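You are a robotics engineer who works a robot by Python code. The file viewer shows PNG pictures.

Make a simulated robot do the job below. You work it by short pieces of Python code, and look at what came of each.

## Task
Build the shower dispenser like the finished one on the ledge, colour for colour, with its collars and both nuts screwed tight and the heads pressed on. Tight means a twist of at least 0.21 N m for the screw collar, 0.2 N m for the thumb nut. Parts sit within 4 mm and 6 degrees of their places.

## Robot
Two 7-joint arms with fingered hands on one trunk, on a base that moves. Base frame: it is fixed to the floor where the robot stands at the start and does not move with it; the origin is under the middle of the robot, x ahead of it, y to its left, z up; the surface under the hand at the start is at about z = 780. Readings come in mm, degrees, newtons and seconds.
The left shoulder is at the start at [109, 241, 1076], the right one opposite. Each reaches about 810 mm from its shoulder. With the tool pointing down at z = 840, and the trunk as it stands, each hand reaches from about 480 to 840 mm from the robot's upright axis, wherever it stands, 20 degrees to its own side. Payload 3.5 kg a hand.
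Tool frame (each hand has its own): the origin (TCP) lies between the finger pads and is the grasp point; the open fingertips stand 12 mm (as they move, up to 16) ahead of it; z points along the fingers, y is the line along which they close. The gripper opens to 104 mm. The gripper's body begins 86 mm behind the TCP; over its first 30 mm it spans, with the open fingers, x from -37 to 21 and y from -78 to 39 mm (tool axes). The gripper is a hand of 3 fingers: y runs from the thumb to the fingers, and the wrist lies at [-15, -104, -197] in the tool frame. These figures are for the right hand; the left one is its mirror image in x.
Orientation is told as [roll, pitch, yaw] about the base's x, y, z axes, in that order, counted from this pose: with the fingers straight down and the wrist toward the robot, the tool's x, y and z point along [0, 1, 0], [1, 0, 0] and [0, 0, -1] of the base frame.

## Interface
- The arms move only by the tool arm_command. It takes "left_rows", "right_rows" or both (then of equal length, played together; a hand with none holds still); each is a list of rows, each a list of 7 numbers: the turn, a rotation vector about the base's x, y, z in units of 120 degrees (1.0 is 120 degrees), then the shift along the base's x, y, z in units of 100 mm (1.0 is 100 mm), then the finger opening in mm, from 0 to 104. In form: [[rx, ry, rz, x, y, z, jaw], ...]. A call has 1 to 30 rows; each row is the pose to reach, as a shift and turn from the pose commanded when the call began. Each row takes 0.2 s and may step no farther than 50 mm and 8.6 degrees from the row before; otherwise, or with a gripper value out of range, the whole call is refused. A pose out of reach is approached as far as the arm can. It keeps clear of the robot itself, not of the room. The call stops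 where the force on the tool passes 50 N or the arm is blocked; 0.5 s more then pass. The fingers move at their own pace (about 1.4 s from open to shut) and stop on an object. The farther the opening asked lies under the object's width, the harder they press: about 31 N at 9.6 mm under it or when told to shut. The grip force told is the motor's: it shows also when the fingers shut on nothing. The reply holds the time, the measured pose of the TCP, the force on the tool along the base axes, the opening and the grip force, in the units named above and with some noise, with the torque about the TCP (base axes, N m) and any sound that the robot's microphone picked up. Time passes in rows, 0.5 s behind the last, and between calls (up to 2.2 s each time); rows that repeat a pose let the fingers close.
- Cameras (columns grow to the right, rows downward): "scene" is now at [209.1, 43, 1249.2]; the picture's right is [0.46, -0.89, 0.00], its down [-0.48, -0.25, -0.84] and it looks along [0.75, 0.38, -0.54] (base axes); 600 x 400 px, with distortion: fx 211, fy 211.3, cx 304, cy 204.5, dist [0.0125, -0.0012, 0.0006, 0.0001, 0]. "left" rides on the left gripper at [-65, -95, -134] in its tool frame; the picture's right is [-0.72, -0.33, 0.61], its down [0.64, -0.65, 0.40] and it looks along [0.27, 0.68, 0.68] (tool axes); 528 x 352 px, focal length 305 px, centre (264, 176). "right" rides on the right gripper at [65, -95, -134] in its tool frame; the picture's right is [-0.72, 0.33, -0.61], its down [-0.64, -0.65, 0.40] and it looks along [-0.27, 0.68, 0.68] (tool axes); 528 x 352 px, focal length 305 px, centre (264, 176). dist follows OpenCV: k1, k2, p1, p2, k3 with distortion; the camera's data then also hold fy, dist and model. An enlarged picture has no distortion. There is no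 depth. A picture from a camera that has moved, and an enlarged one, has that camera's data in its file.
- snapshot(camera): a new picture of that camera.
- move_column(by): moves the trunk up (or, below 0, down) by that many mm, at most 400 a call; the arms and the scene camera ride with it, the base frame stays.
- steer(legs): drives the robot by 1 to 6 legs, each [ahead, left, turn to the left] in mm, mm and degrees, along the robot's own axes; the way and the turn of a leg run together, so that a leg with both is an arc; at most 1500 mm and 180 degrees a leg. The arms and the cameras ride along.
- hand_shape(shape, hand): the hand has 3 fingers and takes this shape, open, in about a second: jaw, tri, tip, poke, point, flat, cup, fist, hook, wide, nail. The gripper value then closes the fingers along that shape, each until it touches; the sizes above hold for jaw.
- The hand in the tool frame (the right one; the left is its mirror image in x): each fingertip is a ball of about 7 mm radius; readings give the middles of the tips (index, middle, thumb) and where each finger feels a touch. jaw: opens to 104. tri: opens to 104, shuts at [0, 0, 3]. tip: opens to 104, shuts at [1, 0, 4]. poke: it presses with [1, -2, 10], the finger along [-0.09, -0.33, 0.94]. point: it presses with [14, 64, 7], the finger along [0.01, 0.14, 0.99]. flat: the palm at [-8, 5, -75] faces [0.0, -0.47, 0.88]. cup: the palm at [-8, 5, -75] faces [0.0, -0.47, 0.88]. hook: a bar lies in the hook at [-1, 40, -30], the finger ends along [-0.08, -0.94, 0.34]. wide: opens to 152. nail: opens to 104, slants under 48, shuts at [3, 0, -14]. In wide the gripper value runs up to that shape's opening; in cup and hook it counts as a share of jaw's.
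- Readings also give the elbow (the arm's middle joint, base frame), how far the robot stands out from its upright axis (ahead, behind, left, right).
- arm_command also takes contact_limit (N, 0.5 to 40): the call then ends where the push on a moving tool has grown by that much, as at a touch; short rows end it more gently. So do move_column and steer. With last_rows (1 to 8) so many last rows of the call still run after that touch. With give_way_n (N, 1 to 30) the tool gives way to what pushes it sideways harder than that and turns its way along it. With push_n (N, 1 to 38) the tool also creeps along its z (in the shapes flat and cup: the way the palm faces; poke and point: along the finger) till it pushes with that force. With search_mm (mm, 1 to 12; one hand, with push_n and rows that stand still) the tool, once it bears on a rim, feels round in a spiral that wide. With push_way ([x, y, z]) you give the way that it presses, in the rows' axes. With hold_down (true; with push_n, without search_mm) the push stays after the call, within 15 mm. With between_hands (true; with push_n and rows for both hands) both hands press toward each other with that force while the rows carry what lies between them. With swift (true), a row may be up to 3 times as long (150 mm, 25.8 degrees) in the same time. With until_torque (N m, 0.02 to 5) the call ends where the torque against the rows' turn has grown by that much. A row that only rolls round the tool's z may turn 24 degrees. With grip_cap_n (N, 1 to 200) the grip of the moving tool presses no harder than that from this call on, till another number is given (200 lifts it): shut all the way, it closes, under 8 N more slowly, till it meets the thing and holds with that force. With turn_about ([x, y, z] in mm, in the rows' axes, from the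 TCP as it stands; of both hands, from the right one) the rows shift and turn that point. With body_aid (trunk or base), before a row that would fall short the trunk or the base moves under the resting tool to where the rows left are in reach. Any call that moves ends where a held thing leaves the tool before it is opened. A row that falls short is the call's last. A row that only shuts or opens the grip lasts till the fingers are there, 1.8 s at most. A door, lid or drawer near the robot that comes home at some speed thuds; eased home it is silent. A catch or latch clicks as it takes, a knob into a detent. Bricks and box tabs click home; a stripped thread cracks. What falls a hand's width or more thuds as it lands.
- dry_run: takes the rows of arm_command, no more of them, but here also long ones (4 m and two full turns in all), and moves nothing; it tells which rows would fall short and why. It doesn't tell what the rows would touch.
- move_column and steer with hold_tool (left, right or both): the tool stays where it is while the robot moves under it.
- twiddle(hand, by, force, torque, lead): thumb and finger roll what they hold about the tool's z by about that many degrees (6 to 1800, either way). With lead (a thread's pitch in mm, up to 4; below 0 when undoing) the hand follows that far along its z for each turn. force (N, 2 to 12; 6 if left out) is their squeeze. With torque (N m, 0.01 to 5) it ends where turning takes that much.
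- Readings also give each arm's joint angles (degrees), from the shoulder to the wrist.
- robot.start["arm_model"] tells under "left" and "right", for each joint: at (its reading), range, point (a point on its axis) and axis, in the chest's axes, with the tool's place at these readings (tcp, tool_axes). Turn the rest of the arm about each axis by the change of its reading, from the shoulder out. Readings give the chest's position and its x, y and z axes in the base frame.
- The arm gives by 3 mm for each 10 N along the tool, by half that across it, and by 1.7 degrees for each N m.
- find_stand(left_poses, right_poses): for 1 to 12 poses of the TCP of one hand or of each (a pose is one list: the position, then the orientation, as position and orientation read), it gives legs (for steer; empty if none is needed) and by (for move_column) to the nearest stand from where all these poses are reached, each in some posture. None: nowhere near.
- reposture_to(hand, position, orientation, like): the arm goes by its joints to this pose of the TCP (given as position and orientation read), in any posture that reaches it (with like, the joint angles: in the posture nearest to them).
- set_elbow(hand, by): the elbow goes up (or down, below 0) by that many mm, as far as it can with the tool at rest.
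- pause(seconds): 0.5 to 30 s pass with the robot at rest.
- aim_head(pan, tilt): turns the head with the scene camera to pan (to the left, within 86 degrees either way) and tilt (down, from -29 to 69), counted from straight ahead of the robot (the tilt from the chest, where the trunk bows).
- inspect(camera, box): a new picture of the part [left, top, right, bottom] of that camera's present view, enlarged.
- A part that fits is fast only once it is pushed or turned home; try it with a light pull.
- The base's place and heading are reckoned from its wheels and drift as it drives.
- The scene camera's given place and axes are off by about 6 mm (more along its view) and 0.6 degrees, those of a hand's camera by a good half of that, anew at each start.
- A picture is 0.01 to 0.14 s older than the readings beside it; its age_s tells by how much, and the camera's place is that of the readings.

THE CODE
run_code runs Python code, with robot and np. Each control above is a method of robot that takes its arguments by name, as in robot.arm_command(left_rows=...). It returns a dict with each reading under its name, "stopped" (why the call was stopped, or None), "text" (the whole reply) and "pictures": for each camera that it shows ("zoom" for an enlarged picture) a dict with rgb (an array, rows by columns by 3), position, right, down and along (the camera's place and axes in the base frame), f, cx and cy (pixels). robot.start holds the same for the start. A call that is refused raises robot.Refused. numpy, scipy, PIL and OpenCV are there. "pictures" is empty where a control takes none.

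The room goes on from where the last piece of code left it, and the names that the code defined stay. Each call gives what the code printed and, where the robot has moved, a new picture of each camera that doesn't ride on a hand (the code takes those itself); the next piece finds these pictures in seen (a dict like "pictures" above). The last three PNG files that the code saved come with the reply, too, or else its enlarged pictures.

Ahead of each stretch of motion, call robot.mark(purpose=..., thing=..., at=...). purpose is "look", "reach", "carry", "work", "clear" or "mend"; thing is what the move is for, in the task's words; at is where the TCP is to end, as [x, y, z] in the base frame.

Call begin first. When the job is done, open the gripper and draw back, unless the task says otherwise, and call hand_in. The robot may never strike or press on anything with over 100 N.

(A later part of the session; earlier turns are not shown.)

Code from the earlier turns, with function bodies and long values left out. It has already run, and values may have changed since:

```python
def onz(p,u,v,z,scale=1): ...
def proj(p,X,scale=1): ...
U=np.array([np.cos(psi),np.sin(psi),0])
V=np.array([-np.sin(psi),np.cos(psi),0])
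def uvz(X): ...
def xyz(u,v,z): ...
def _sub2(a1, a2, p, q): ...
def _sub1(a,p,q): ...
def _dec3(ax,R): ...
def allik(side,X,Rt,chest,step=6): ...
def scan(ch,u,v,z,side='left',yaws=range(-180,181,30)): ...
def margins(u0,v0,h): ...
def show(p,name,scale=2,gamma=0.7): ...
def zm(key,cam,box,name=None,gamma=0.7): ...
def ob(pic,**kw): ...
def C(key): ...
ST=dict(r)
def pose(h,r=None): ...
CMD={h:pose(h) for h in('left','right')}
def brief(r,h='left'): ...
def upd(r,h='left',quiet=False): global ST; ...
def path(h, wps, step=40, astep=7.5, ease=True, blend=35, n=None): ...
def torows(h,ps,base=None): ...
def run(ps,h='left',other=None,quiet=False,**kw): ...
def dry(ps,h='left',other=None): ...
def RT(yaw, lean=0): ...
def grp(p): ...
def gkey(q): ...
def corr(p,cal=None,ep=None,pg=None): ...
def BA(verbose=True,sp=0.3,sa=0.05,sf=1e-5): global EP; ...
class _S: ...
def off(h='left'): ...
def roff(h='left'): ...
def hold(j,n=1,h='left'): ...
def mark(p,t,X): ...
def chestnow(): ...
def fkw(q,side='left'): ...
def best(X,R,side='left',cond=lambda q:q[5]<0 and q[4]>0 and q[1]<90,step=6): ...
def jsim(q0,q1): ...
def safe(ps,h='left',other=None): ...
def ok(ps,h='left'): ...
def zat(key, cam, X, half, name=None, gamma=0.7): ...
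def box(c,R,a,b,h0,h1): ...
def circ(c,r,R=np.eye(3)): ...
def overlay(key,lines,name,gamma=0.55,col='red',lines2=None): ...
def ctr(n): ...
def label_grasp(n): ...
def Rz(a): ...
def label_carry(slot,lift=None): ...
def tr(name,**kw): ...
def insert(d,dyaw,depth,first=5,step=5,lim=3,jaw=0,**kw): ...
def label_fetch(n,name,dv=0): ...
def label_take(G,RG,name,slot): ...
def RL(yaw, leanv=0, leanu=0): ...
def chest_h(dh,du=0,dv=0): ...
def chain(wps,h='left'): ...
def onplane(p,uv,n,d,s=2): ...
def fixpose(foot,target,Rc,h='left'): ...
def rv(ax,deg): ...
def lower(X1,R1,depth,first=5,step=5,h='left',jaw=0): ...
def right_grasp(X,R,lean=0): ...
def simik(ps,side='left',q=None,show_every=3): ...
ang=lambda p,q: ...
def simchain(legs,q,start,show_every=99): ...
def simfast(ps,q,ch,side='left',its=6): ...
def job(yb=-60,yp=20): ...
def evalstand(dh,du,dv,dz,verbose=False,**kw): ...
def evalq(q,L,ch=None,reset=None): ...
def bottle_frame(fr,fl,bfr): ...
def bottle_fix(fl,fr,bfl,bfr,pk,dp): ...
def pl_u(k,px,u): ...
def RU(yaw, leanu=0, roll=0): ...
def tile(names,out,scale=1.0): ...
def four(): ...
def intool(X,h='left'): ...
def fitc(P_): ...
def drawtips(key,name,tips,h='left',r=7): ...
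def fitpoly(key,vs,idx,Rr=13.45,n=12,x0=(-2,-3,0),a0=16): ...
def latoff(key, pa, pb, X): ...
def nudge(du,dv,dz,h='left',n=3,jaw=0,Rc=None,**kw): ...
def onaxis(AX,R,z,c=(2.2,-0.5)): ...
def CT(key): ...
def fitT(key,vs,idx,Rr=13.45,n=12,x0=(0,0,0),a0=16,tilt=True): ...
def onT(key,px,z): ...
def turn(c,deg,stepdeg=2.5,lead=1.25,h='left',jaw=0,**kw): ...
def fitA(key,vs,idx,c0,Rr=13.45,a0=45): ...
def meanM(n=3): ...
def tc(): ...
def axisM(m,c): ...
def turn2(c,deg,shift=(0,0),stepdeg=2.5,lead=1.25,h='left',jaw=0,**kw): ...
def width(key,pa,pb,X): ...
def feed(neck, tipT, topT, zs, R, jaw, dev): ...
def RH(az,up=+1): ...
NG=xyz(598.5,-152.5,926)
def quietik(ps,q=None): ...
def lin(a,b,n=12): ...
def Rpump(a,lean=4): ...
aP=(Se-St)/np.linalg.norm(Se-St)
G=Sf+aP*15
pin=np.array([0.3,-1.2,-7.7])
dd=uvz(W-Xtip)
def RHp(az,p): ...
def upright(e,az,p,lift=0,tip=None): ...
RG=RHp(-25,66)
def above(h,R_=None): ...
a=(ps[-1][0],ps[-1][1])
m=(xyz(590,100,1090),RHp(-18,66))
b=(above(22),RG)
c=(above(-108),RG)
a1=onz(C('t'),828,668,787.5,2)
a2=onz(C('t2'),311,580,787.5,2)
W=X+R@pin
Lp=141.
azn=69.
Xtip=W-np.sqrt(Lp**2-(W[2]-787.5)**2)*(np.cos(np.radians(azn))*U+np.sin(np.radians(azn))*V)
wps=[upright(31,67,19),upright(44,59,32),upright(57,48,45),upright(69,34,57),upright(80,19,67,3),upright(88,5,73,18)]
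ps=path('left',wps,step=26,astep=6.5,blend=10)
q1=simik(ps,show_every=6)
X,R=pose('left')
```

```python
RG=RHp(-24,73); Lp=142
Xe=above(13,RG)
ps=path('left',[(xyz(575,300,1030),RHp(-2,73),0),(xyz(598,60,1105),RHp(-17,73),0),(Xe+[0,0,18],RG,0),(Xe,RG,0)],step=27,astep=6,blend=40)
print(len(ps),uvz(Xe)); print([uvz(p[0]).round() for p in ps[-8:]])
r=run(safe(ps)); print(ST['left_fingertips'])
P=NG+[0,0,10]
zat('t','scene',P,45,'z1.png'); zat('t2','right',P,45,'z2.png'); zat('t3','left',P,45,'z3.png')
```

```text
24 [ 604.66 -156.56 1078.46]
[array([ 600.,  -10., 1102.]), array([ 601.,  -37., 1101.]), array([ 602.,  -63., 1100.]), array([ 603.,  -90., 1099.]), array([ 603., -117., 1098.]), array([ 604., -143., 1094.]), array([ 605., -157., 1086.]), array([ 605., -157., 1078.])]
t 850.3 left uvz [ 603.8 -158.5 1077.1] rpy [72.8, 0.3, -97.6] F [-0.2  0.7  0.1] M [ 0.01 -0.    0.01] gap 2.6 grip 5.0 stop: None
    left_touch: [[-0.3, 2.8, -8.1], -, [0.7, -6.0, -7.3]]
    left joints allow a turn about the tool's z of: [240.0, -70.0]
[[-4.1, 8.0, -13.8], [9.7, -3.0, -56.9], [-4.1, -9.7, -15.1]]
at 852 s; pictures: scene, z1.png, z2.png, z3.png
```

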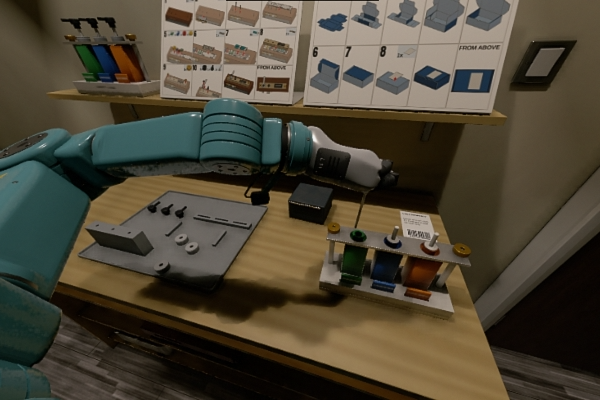

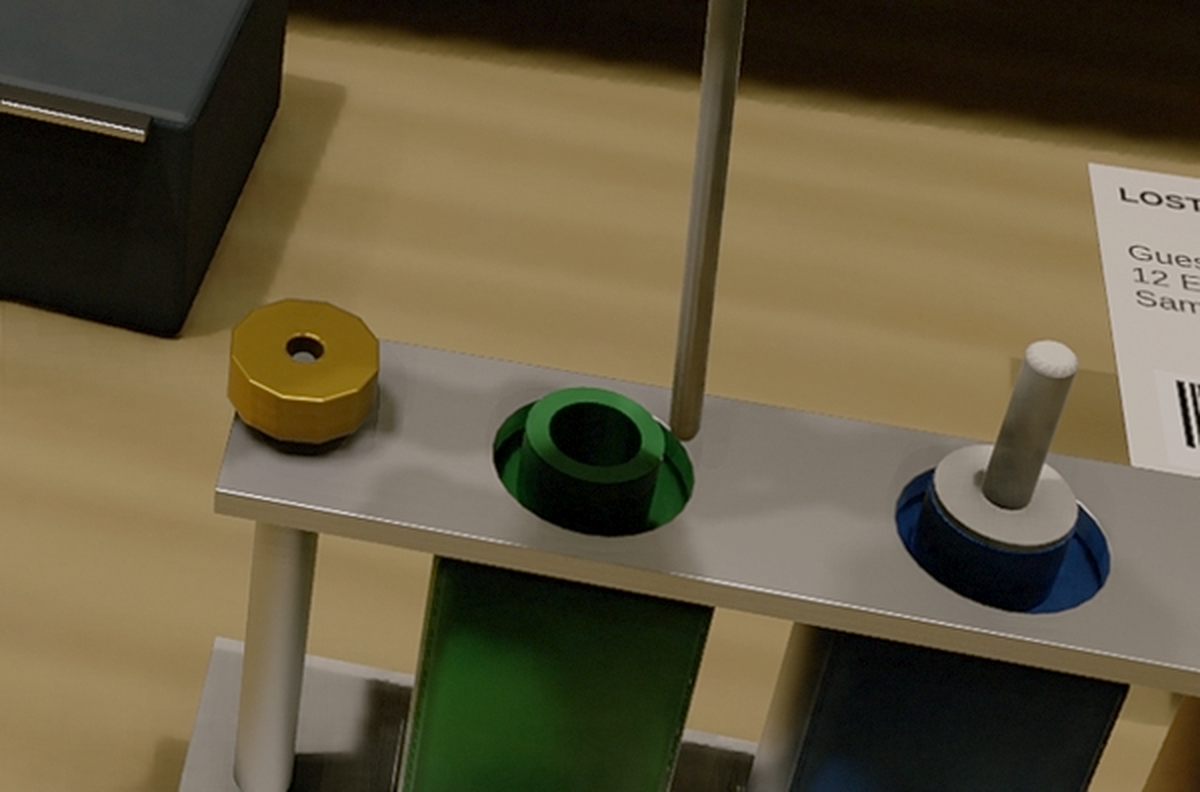

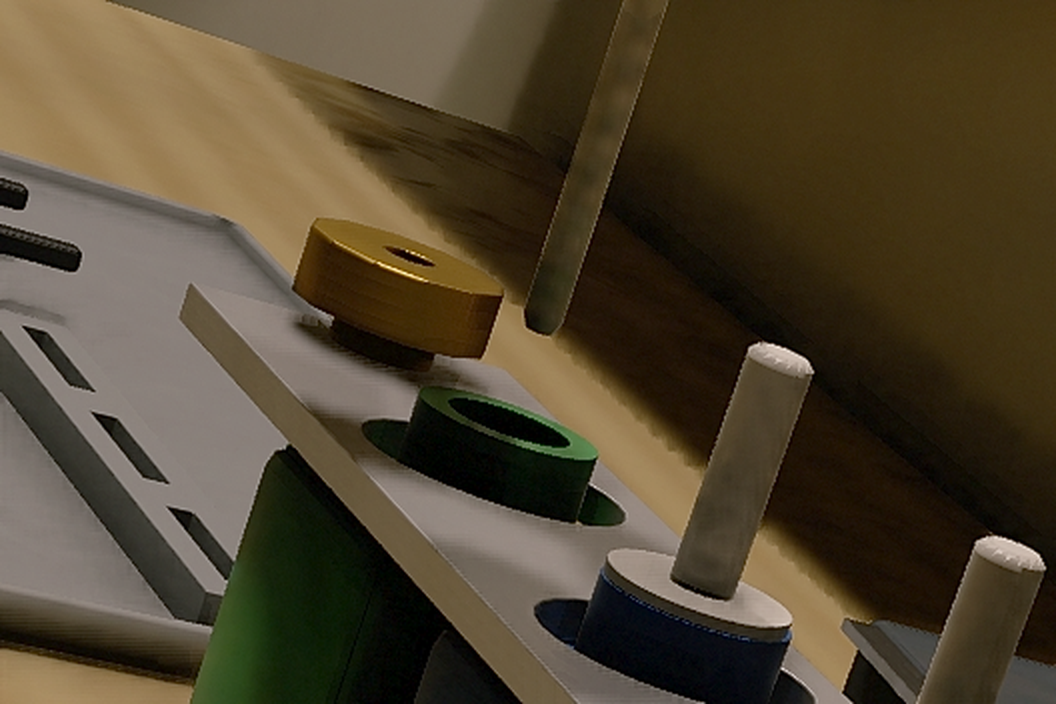

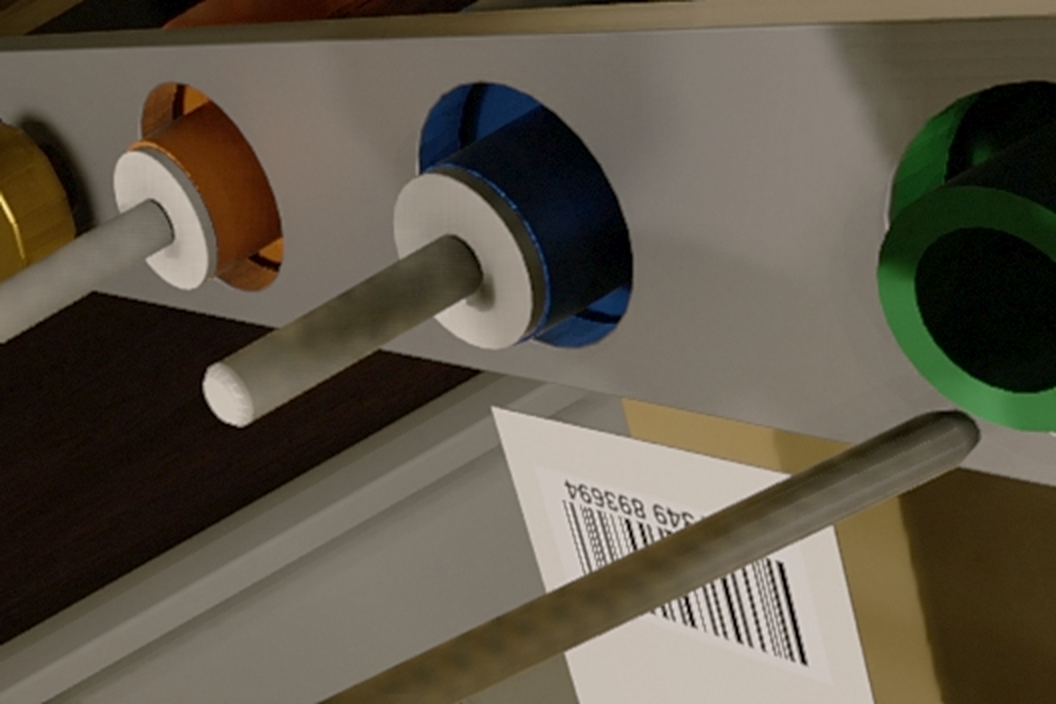

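```python
from PIL import Image, ImageDraw
def series(cam,P,half,n,name,crop=(0.25,0.1,0.75,0.8),gamma=0.6):
    ims=[]; p=zat('s0',cam,P,half); q=zm('_',cam,None); qq=corr(q); uv=proj(qq,P)[0]; zc=(P-qq['position'])@qq['along']
    w=max(half*q['f']/zc,q['rgb'].shape[1]/12.); H,Wd=q['rgb'].shape[:2]; h=w*2/3; cx=np.clip(uv[0],w,Wd-w); cy=np.clip(uv[1],h,H-h)
    ts=[]
    for i in range(n):
        rr=robot.inspect(camera=cam,box=[float(cx-w),float(cy-h),float(cx+w),float(cy+h)]); im=rr['pictures']['zoom']['rgb']; ts.append(rr.get('time'))
        Hh,Ww=im.shape[:2]; ims.append(im[int(crop[1]*Hh):int(crop[3]*Hh),int(crop[0]*Ww):int(crop[2]*Ww)])
    rows=[np.hstack(ims[i:i+4]) for i in range(0,n,4)]; M=np.vstack(rows)
    Image.fromarray((255*(M/255.)**gamma).astype(np.uint8)).save(name); print(ts)
series('scene',P,45,8,'z1.png',(0.3,0.15,0.7,0.75)); series('right',P,45,8,'z2.png',(0.3,0.15,0.7,0.75))
```

```text
[None, None, None, None, None, None, None, None]
[None, None, None, None, None, None, None, None]
at 855 s; pictures: z1.png, z2.png
```

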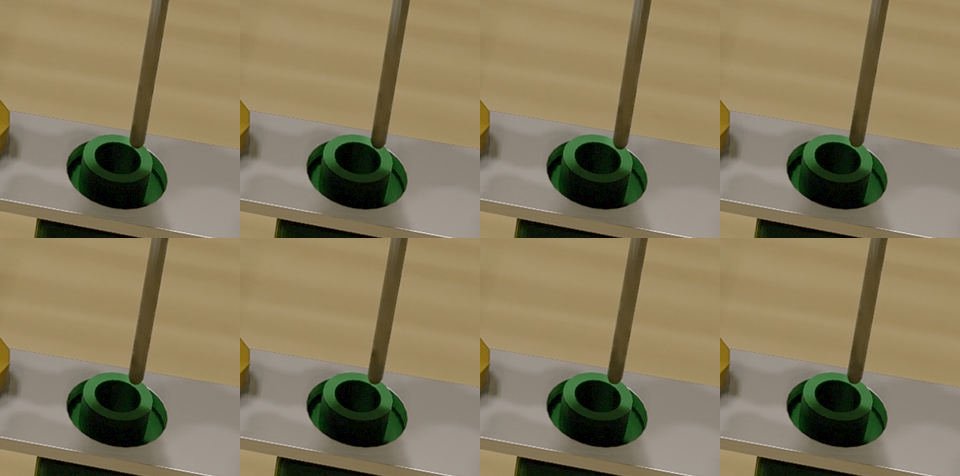

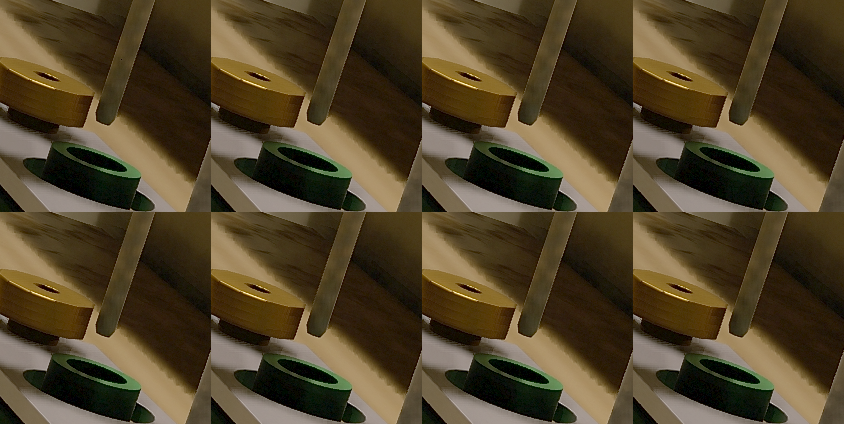

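```python
zat('t','scene',P,45,'z1.png'); zat('t2','right',P,45,'z2.png')
Xt=tr('tip',t=(632,404),t2=(528,342)); NG=tr('neck',t=(595,433),t2=(509,421)); print('neck-tip',uvz(NG-Xt).round(1))
X,R=pose('left'); print(uvz(X+R@pin),uvz(CMD['left'][0]))
```

```text
tip [ 595.81 -157.43  938.3 ] [0.3, 0.3]
neck [ 599.07 -152.59  926.24] [0.3, 0.3]
neck-tip [  3.3   4.8 -12.1]
[ 597.61 -154.5  1079.67] [ 604.66 -156.56 1078.46]
at 858 s; pictures: z1.png, z2.png
```

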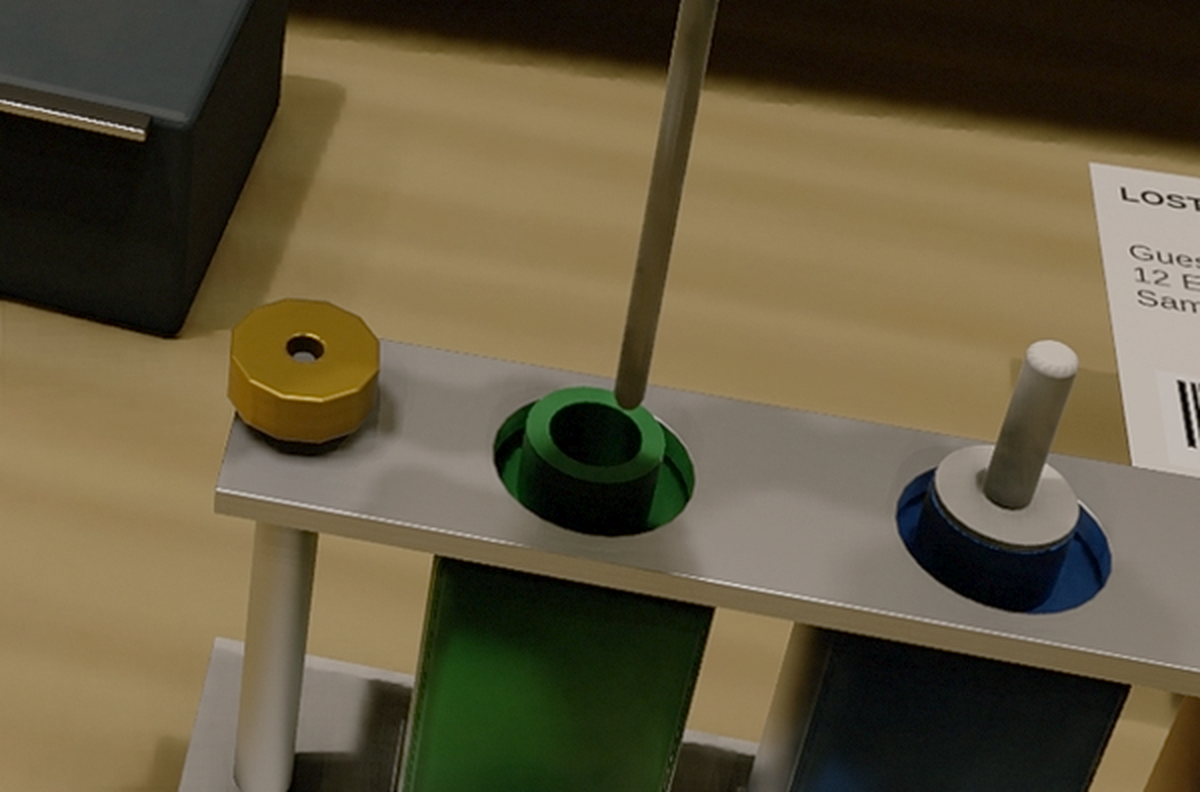

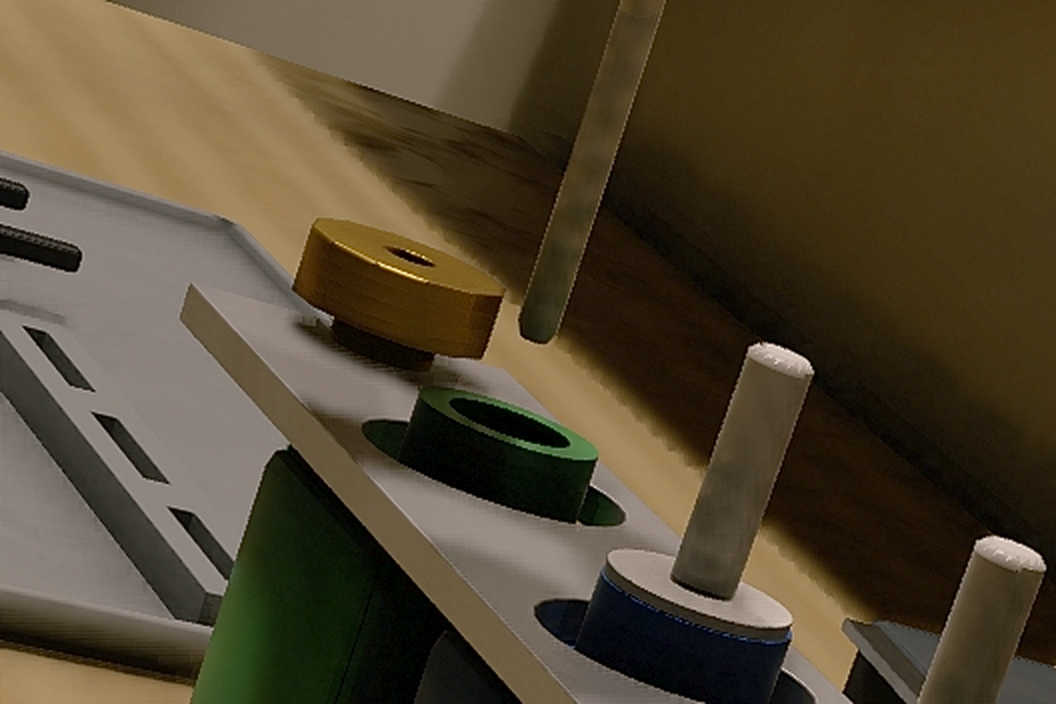

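```python
Xt=tr('tip',t=(629,399),t2=(539,333)); d=NG-Xt; print(uvz(d).round(1)); d[2]=-7
X0,R0=CMD['left']
r=run(safe([(X0+d*s,R0,0) for s in (0.1,0.3,0.5,0.7,0.9,1)]))
series('scene',P,45,4,'z3.png',(0.3,0.15,0.7,0.75))
zat('t','scene',P,45,'z1.png'); zat('t2','right',P,45,'z2.png')
```

```text
tip [ 596.6  -156.88  939.38] [0.9, 0.9]
[  2.5   4.3 -13.1]
t 861.6 left uvz [ 606.8 -153.6 1072.5] rpy [72.8, 0.3, -97.8] F [-0.7 -0.7 -0.2] M [ 0.02 -0.02  0.01] gap 3.7 grip 5.3 stop: None
    left_touch: [[0.9, 2.4, -8.1], -, [1.1, -5.0, -8.7]]
    left joints allow a turn about the tool's z of: [240.0, -170.0]
[None, None, None, None]
at 863 s; pictures: scene, z3.png, z1.png, z2.png
```

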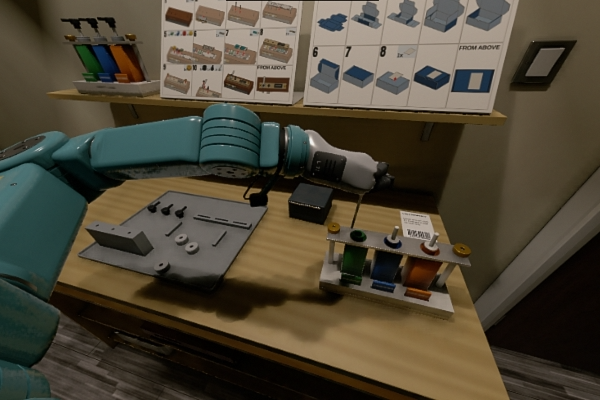

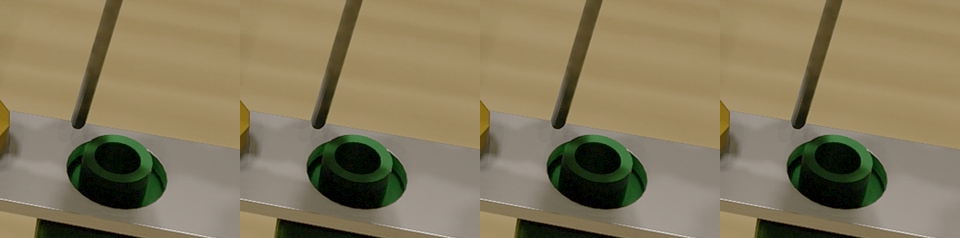

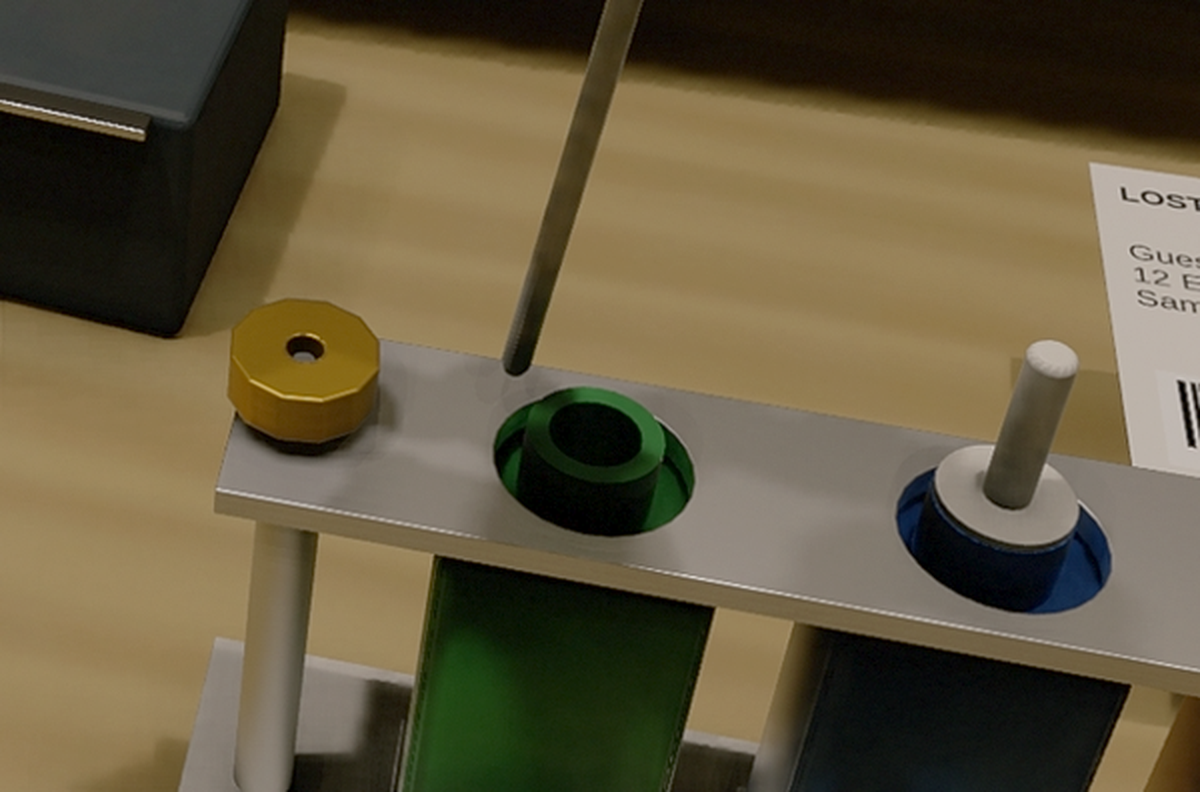

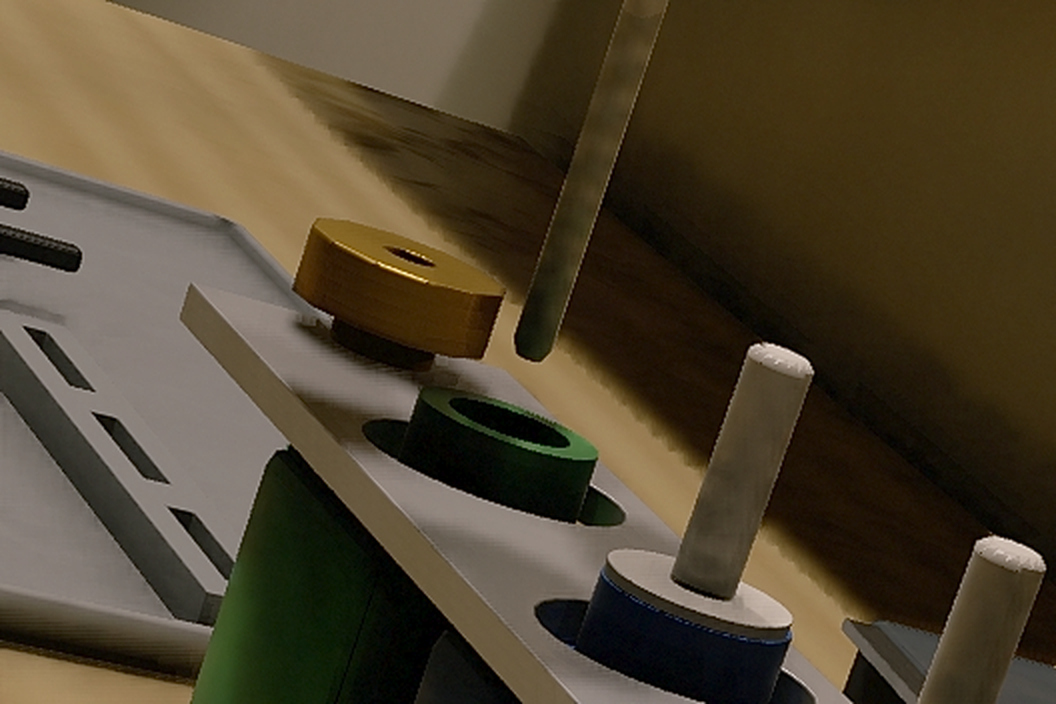

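```python
Xt=tr('tip',t=(515,366),t2=(530,351)); print(uvz(NG-Xt).round(1))
import cv2
def tipdet(key,X0):
    pass
series('scene',P,45,8,'z3.png',(0.3,0.15,0.7,0.75))
zat('t','scene',P,45,'z1.png'); zat('t2','right',P+[0,0,120],45,'z2.png')
```

```text
tip [ 604.77 -137.49  933.21] [0.3, 0.3]
[ -5.7 -15.1  -7. ]
[None, None, None, None, None, None, None, None]
at 867 s; pictures: z3.png, z1.png, z2.png
```

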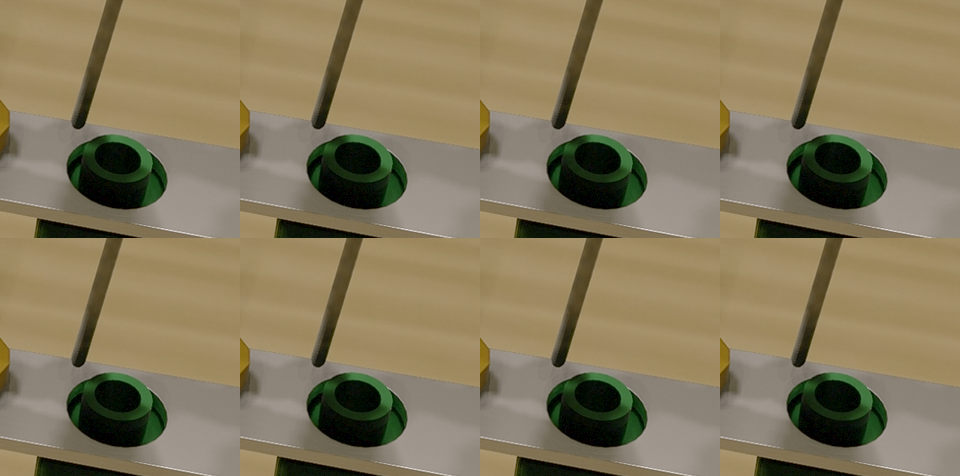

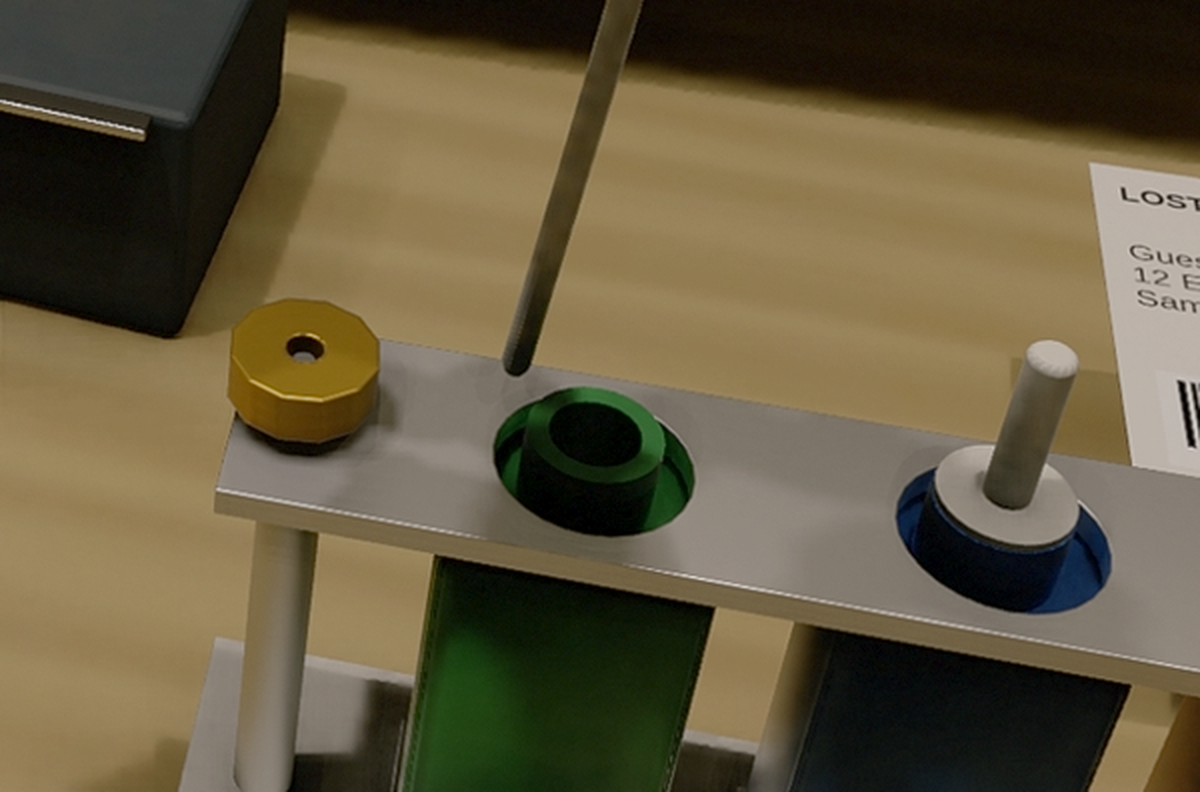

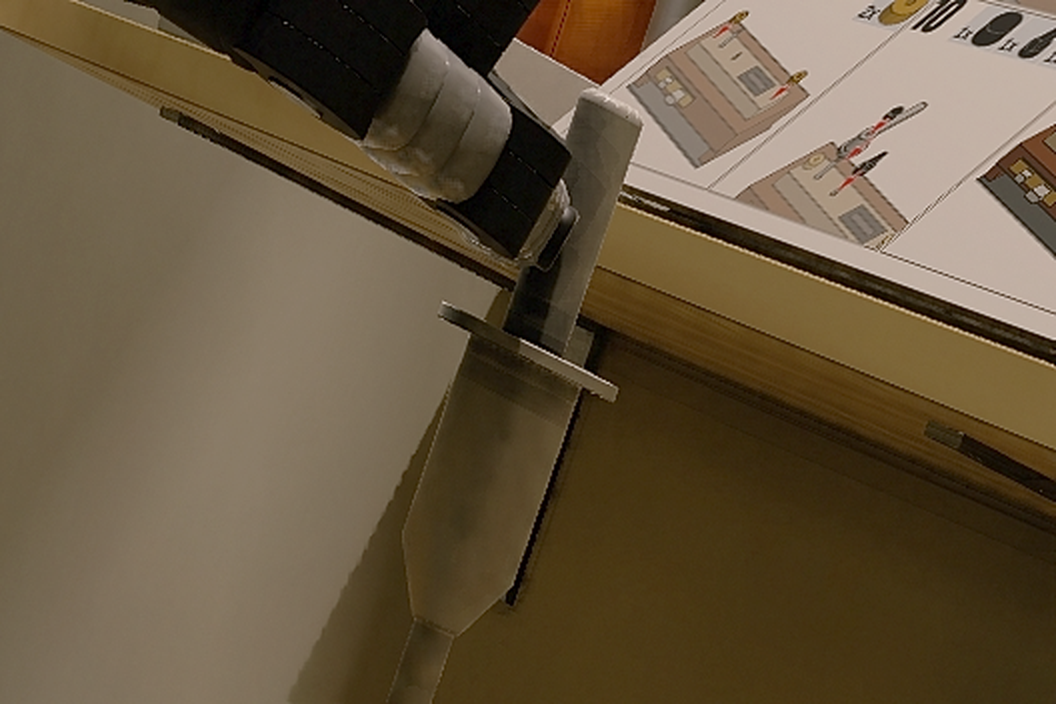

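```python
d=NG-Xt; d[2]=-3
X0,R0=CMD['left']
r=run(safe([(X0+d*s,R0,0) for s in (0.06,0.18,0.34,0.52,0.7,0.85,0.95,1)]))
zat('t','scene',P,45,'z1.png'); zat('t2','right',P,45,'z2.png')
```

```text
t 871.1 left uvz [ 600.8 -167.2 1069.2] rpy [72.8, 0.3, -97.8] F [-0.1 -0.6  0. ] M [0.03 0.03 0.  ] gap 2.7 grip 4.8 stop: None
    left_touch: [[1.1, 2.1, -7.7], -, [0.8, -6.2, -7.5]]
    left joints allow a turn about the tool's z of: [240.0, -160.0]
at 872 s; pictures: scene, z1.png, z2.png
```

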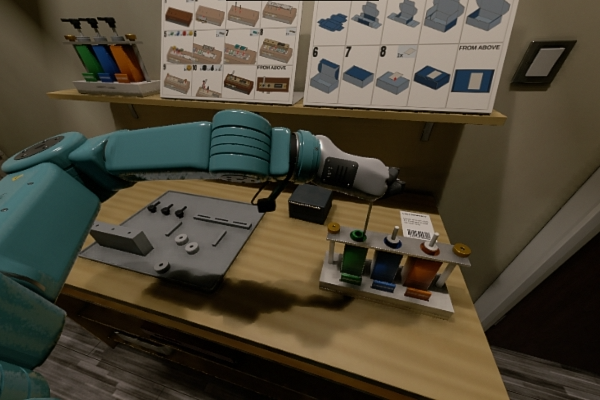

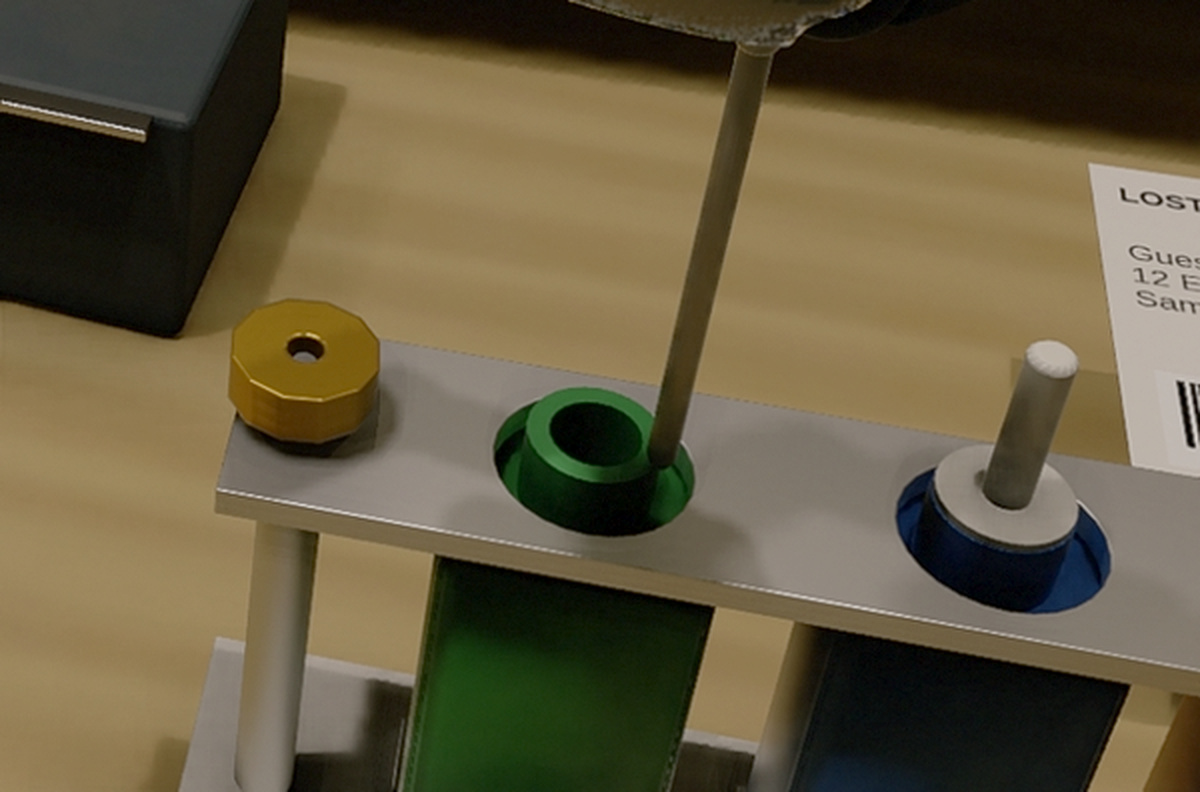

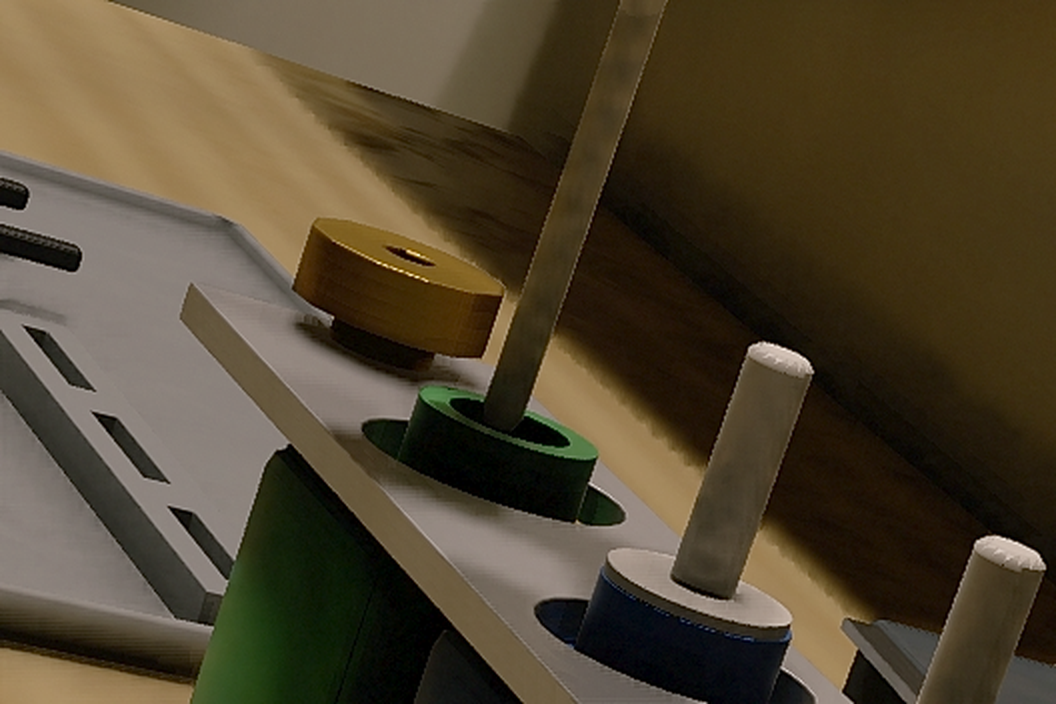

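```python
Xt=tr('tip',t=(661,457),t2=(502,419)); print(uvz(NG-Xt).round(1))
X,R=pose('left'); print('tip-pin',uvz(Xt-(X+R@pin)).round(1))
series('scene',P,45,8,'z3.png',(0.3,0.15,0.7,0.75))
zat('t','scene',P,45,'z1.png'); zat('t2','right',P,45,'z2.png')
```

```text
tip [ 593.67 -163.68  928.83] [0.2, 0.2]
[ 5.4 11.1 -2.6]
tip-pin [  -1.    -0.6 -142.9]
[None, None, None, None, None, None, None, None]
at 876 s; pictures: z3.png, z1.png, z2.png
```

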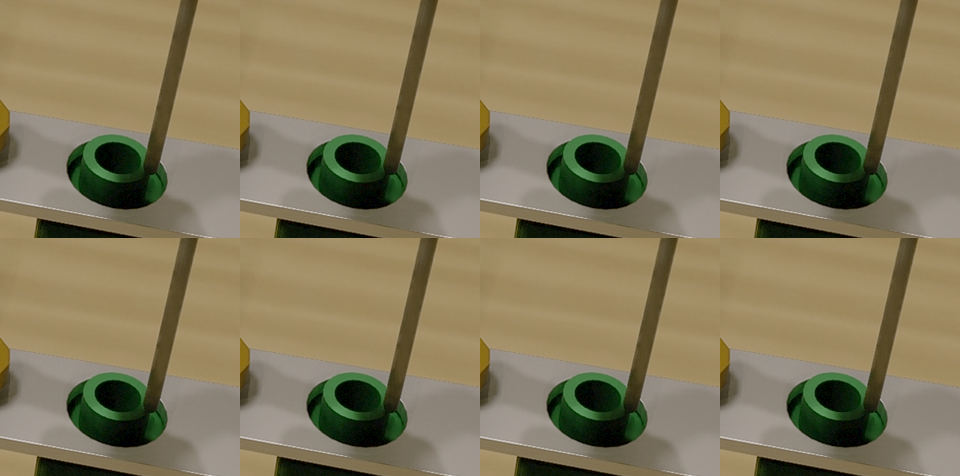

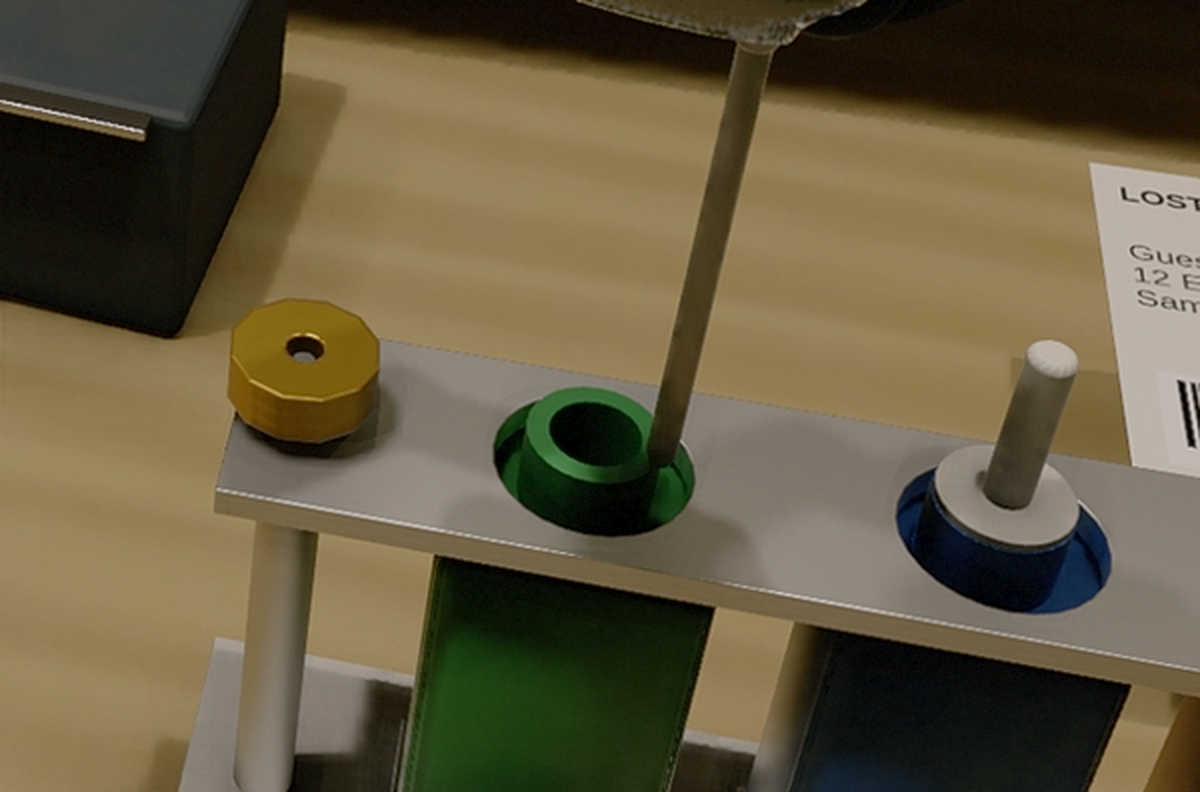

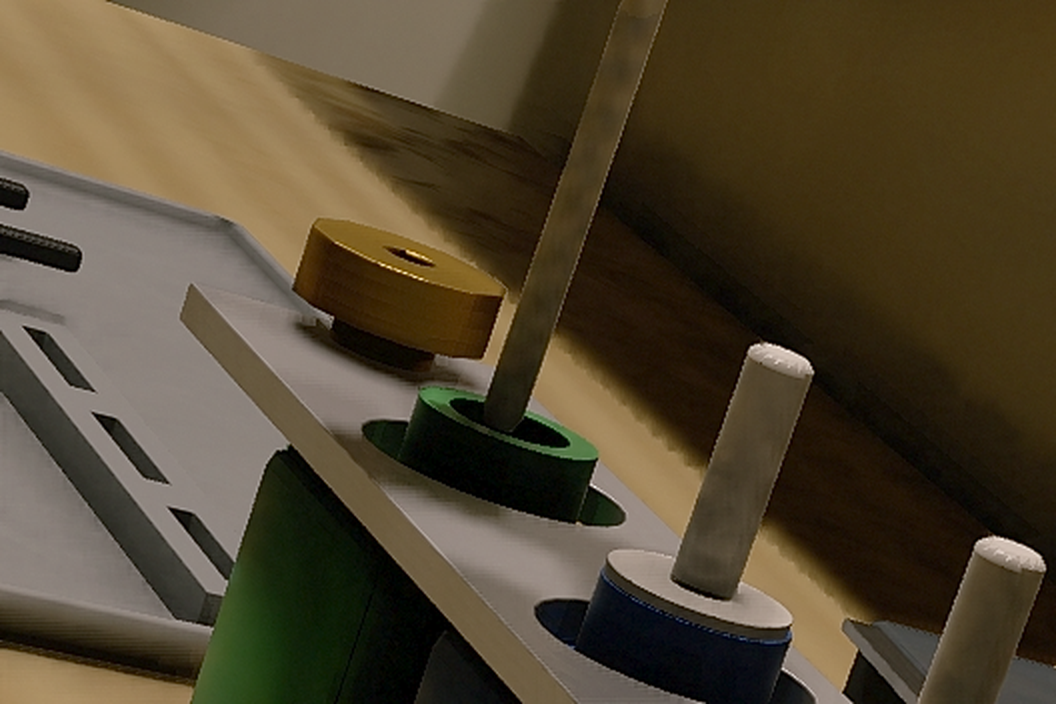

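```python
d=4.9*U+11.0*V+np.array([0,0,0.8])
X0,R0=CMD['left']
r=run(safe([(X0+d*s,R0,0) for s in (0.08,0.22,0.4,0.6,0.78,0.92,1)]))
zat('t','scene',P,45,'z1.png'); zat('t2','right',P,45,'z2.png')
```

```text
t 879.8 left uvz [ 606.6 -157.8 1070.1] rpy [72.7, 0.5, -97.6] F [0.1 0.3 0. ] M [ 0.02 -0.01  0.02] gap 2.1 grip 4.9 stop: None
    left_touch: [[0.8, 3.5, -8.3], -, [1.4, -5.6, -8.2]]
    left joints allow a turn about the tool's z of: [240.0, -160.0]
at 881 s; pictures: scene, z1.png, z2.png
```

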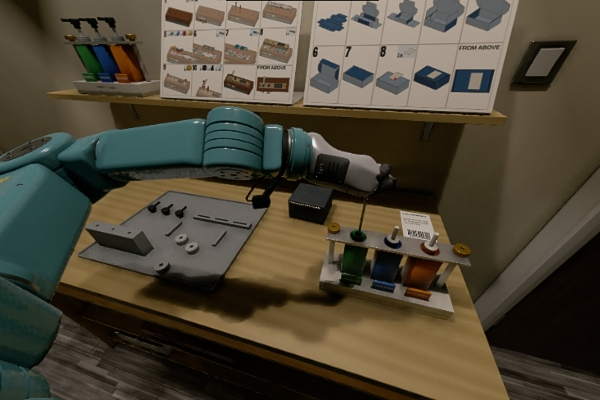

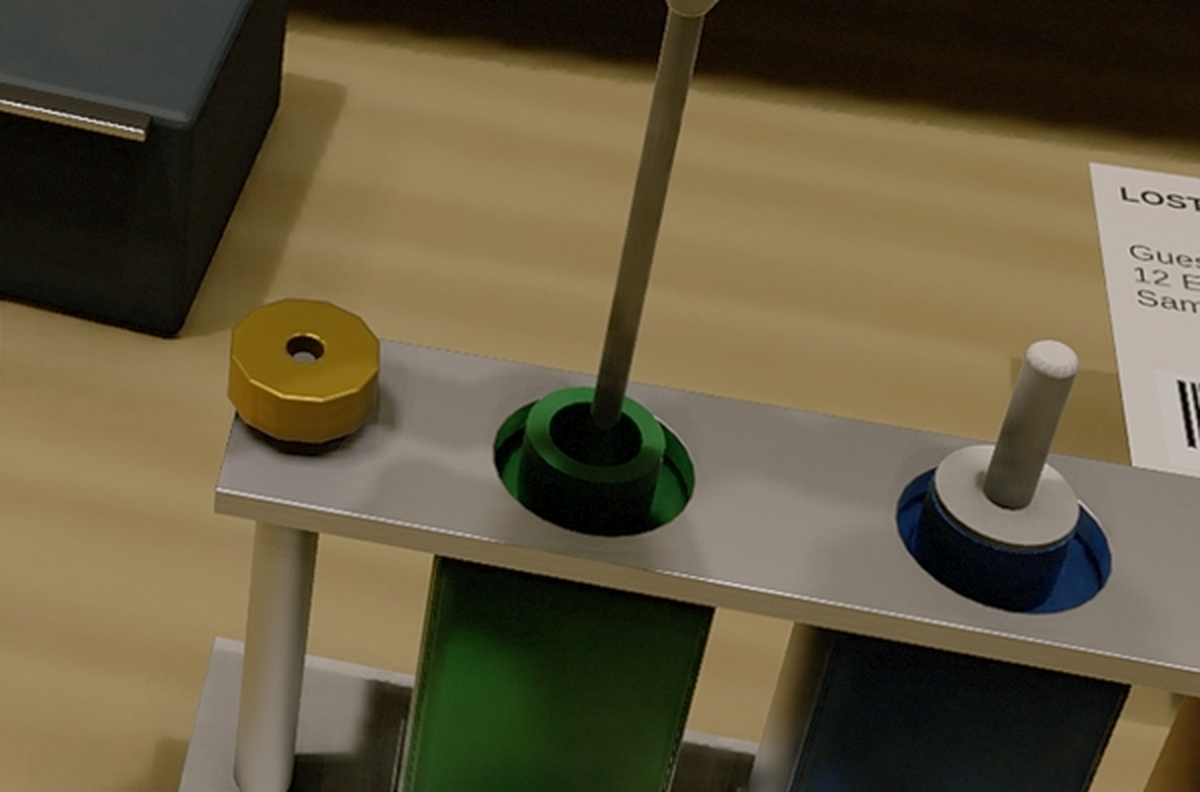

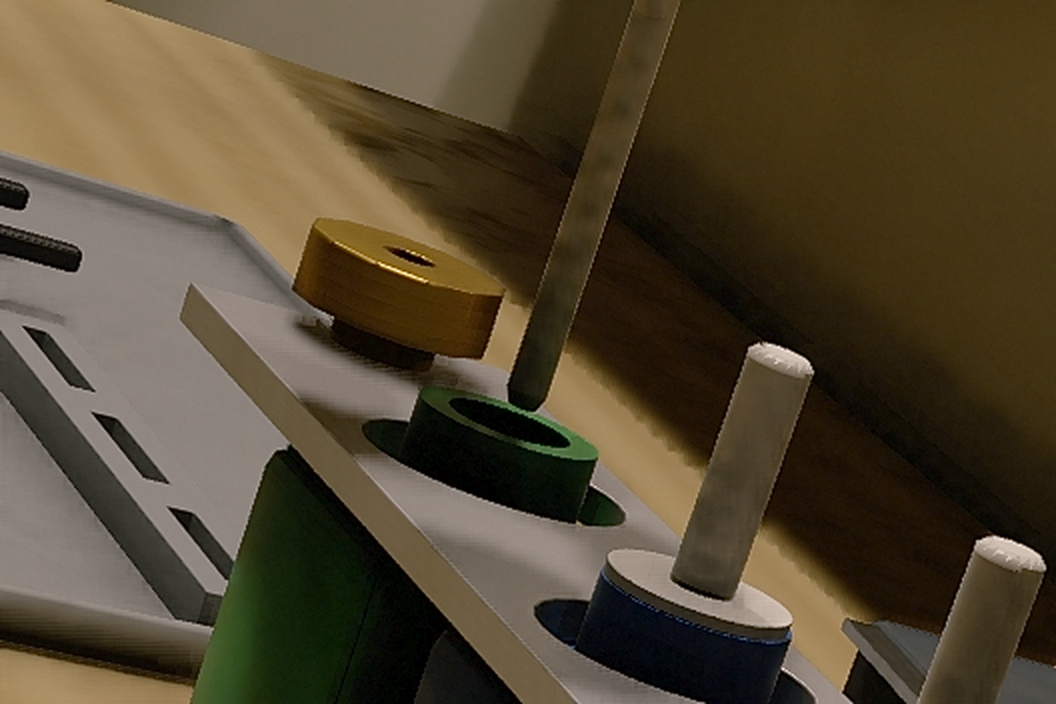

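```python
X0,R0=CMD['left']; d=-0.8*U+0.5*V
r=run(safe([(X0+d+[0,0,dz],R0,0) for dz in (-4,-9,-12)]))
zat('t','scene',P,45,'z1.png'); zat('t2','right',P,45,'z2.png')
```

```text
t 883.7 left uvz [ 604.9 -155.  1056.6] rpy [72.7, 0.5, -97.6] F [0.3 0.4 0.4] M [0. 0. 0.] gap 2.8 grip 5.3 stop: None
    left_touch: [[0.8, 1.7, -8.0], -, [0.7, -6.1, -8.3]]
    left joints allow a turn about the tool's z of: [240.0, -160.0]
at 885 s; pictures: scene, z1.png, z2.png
```

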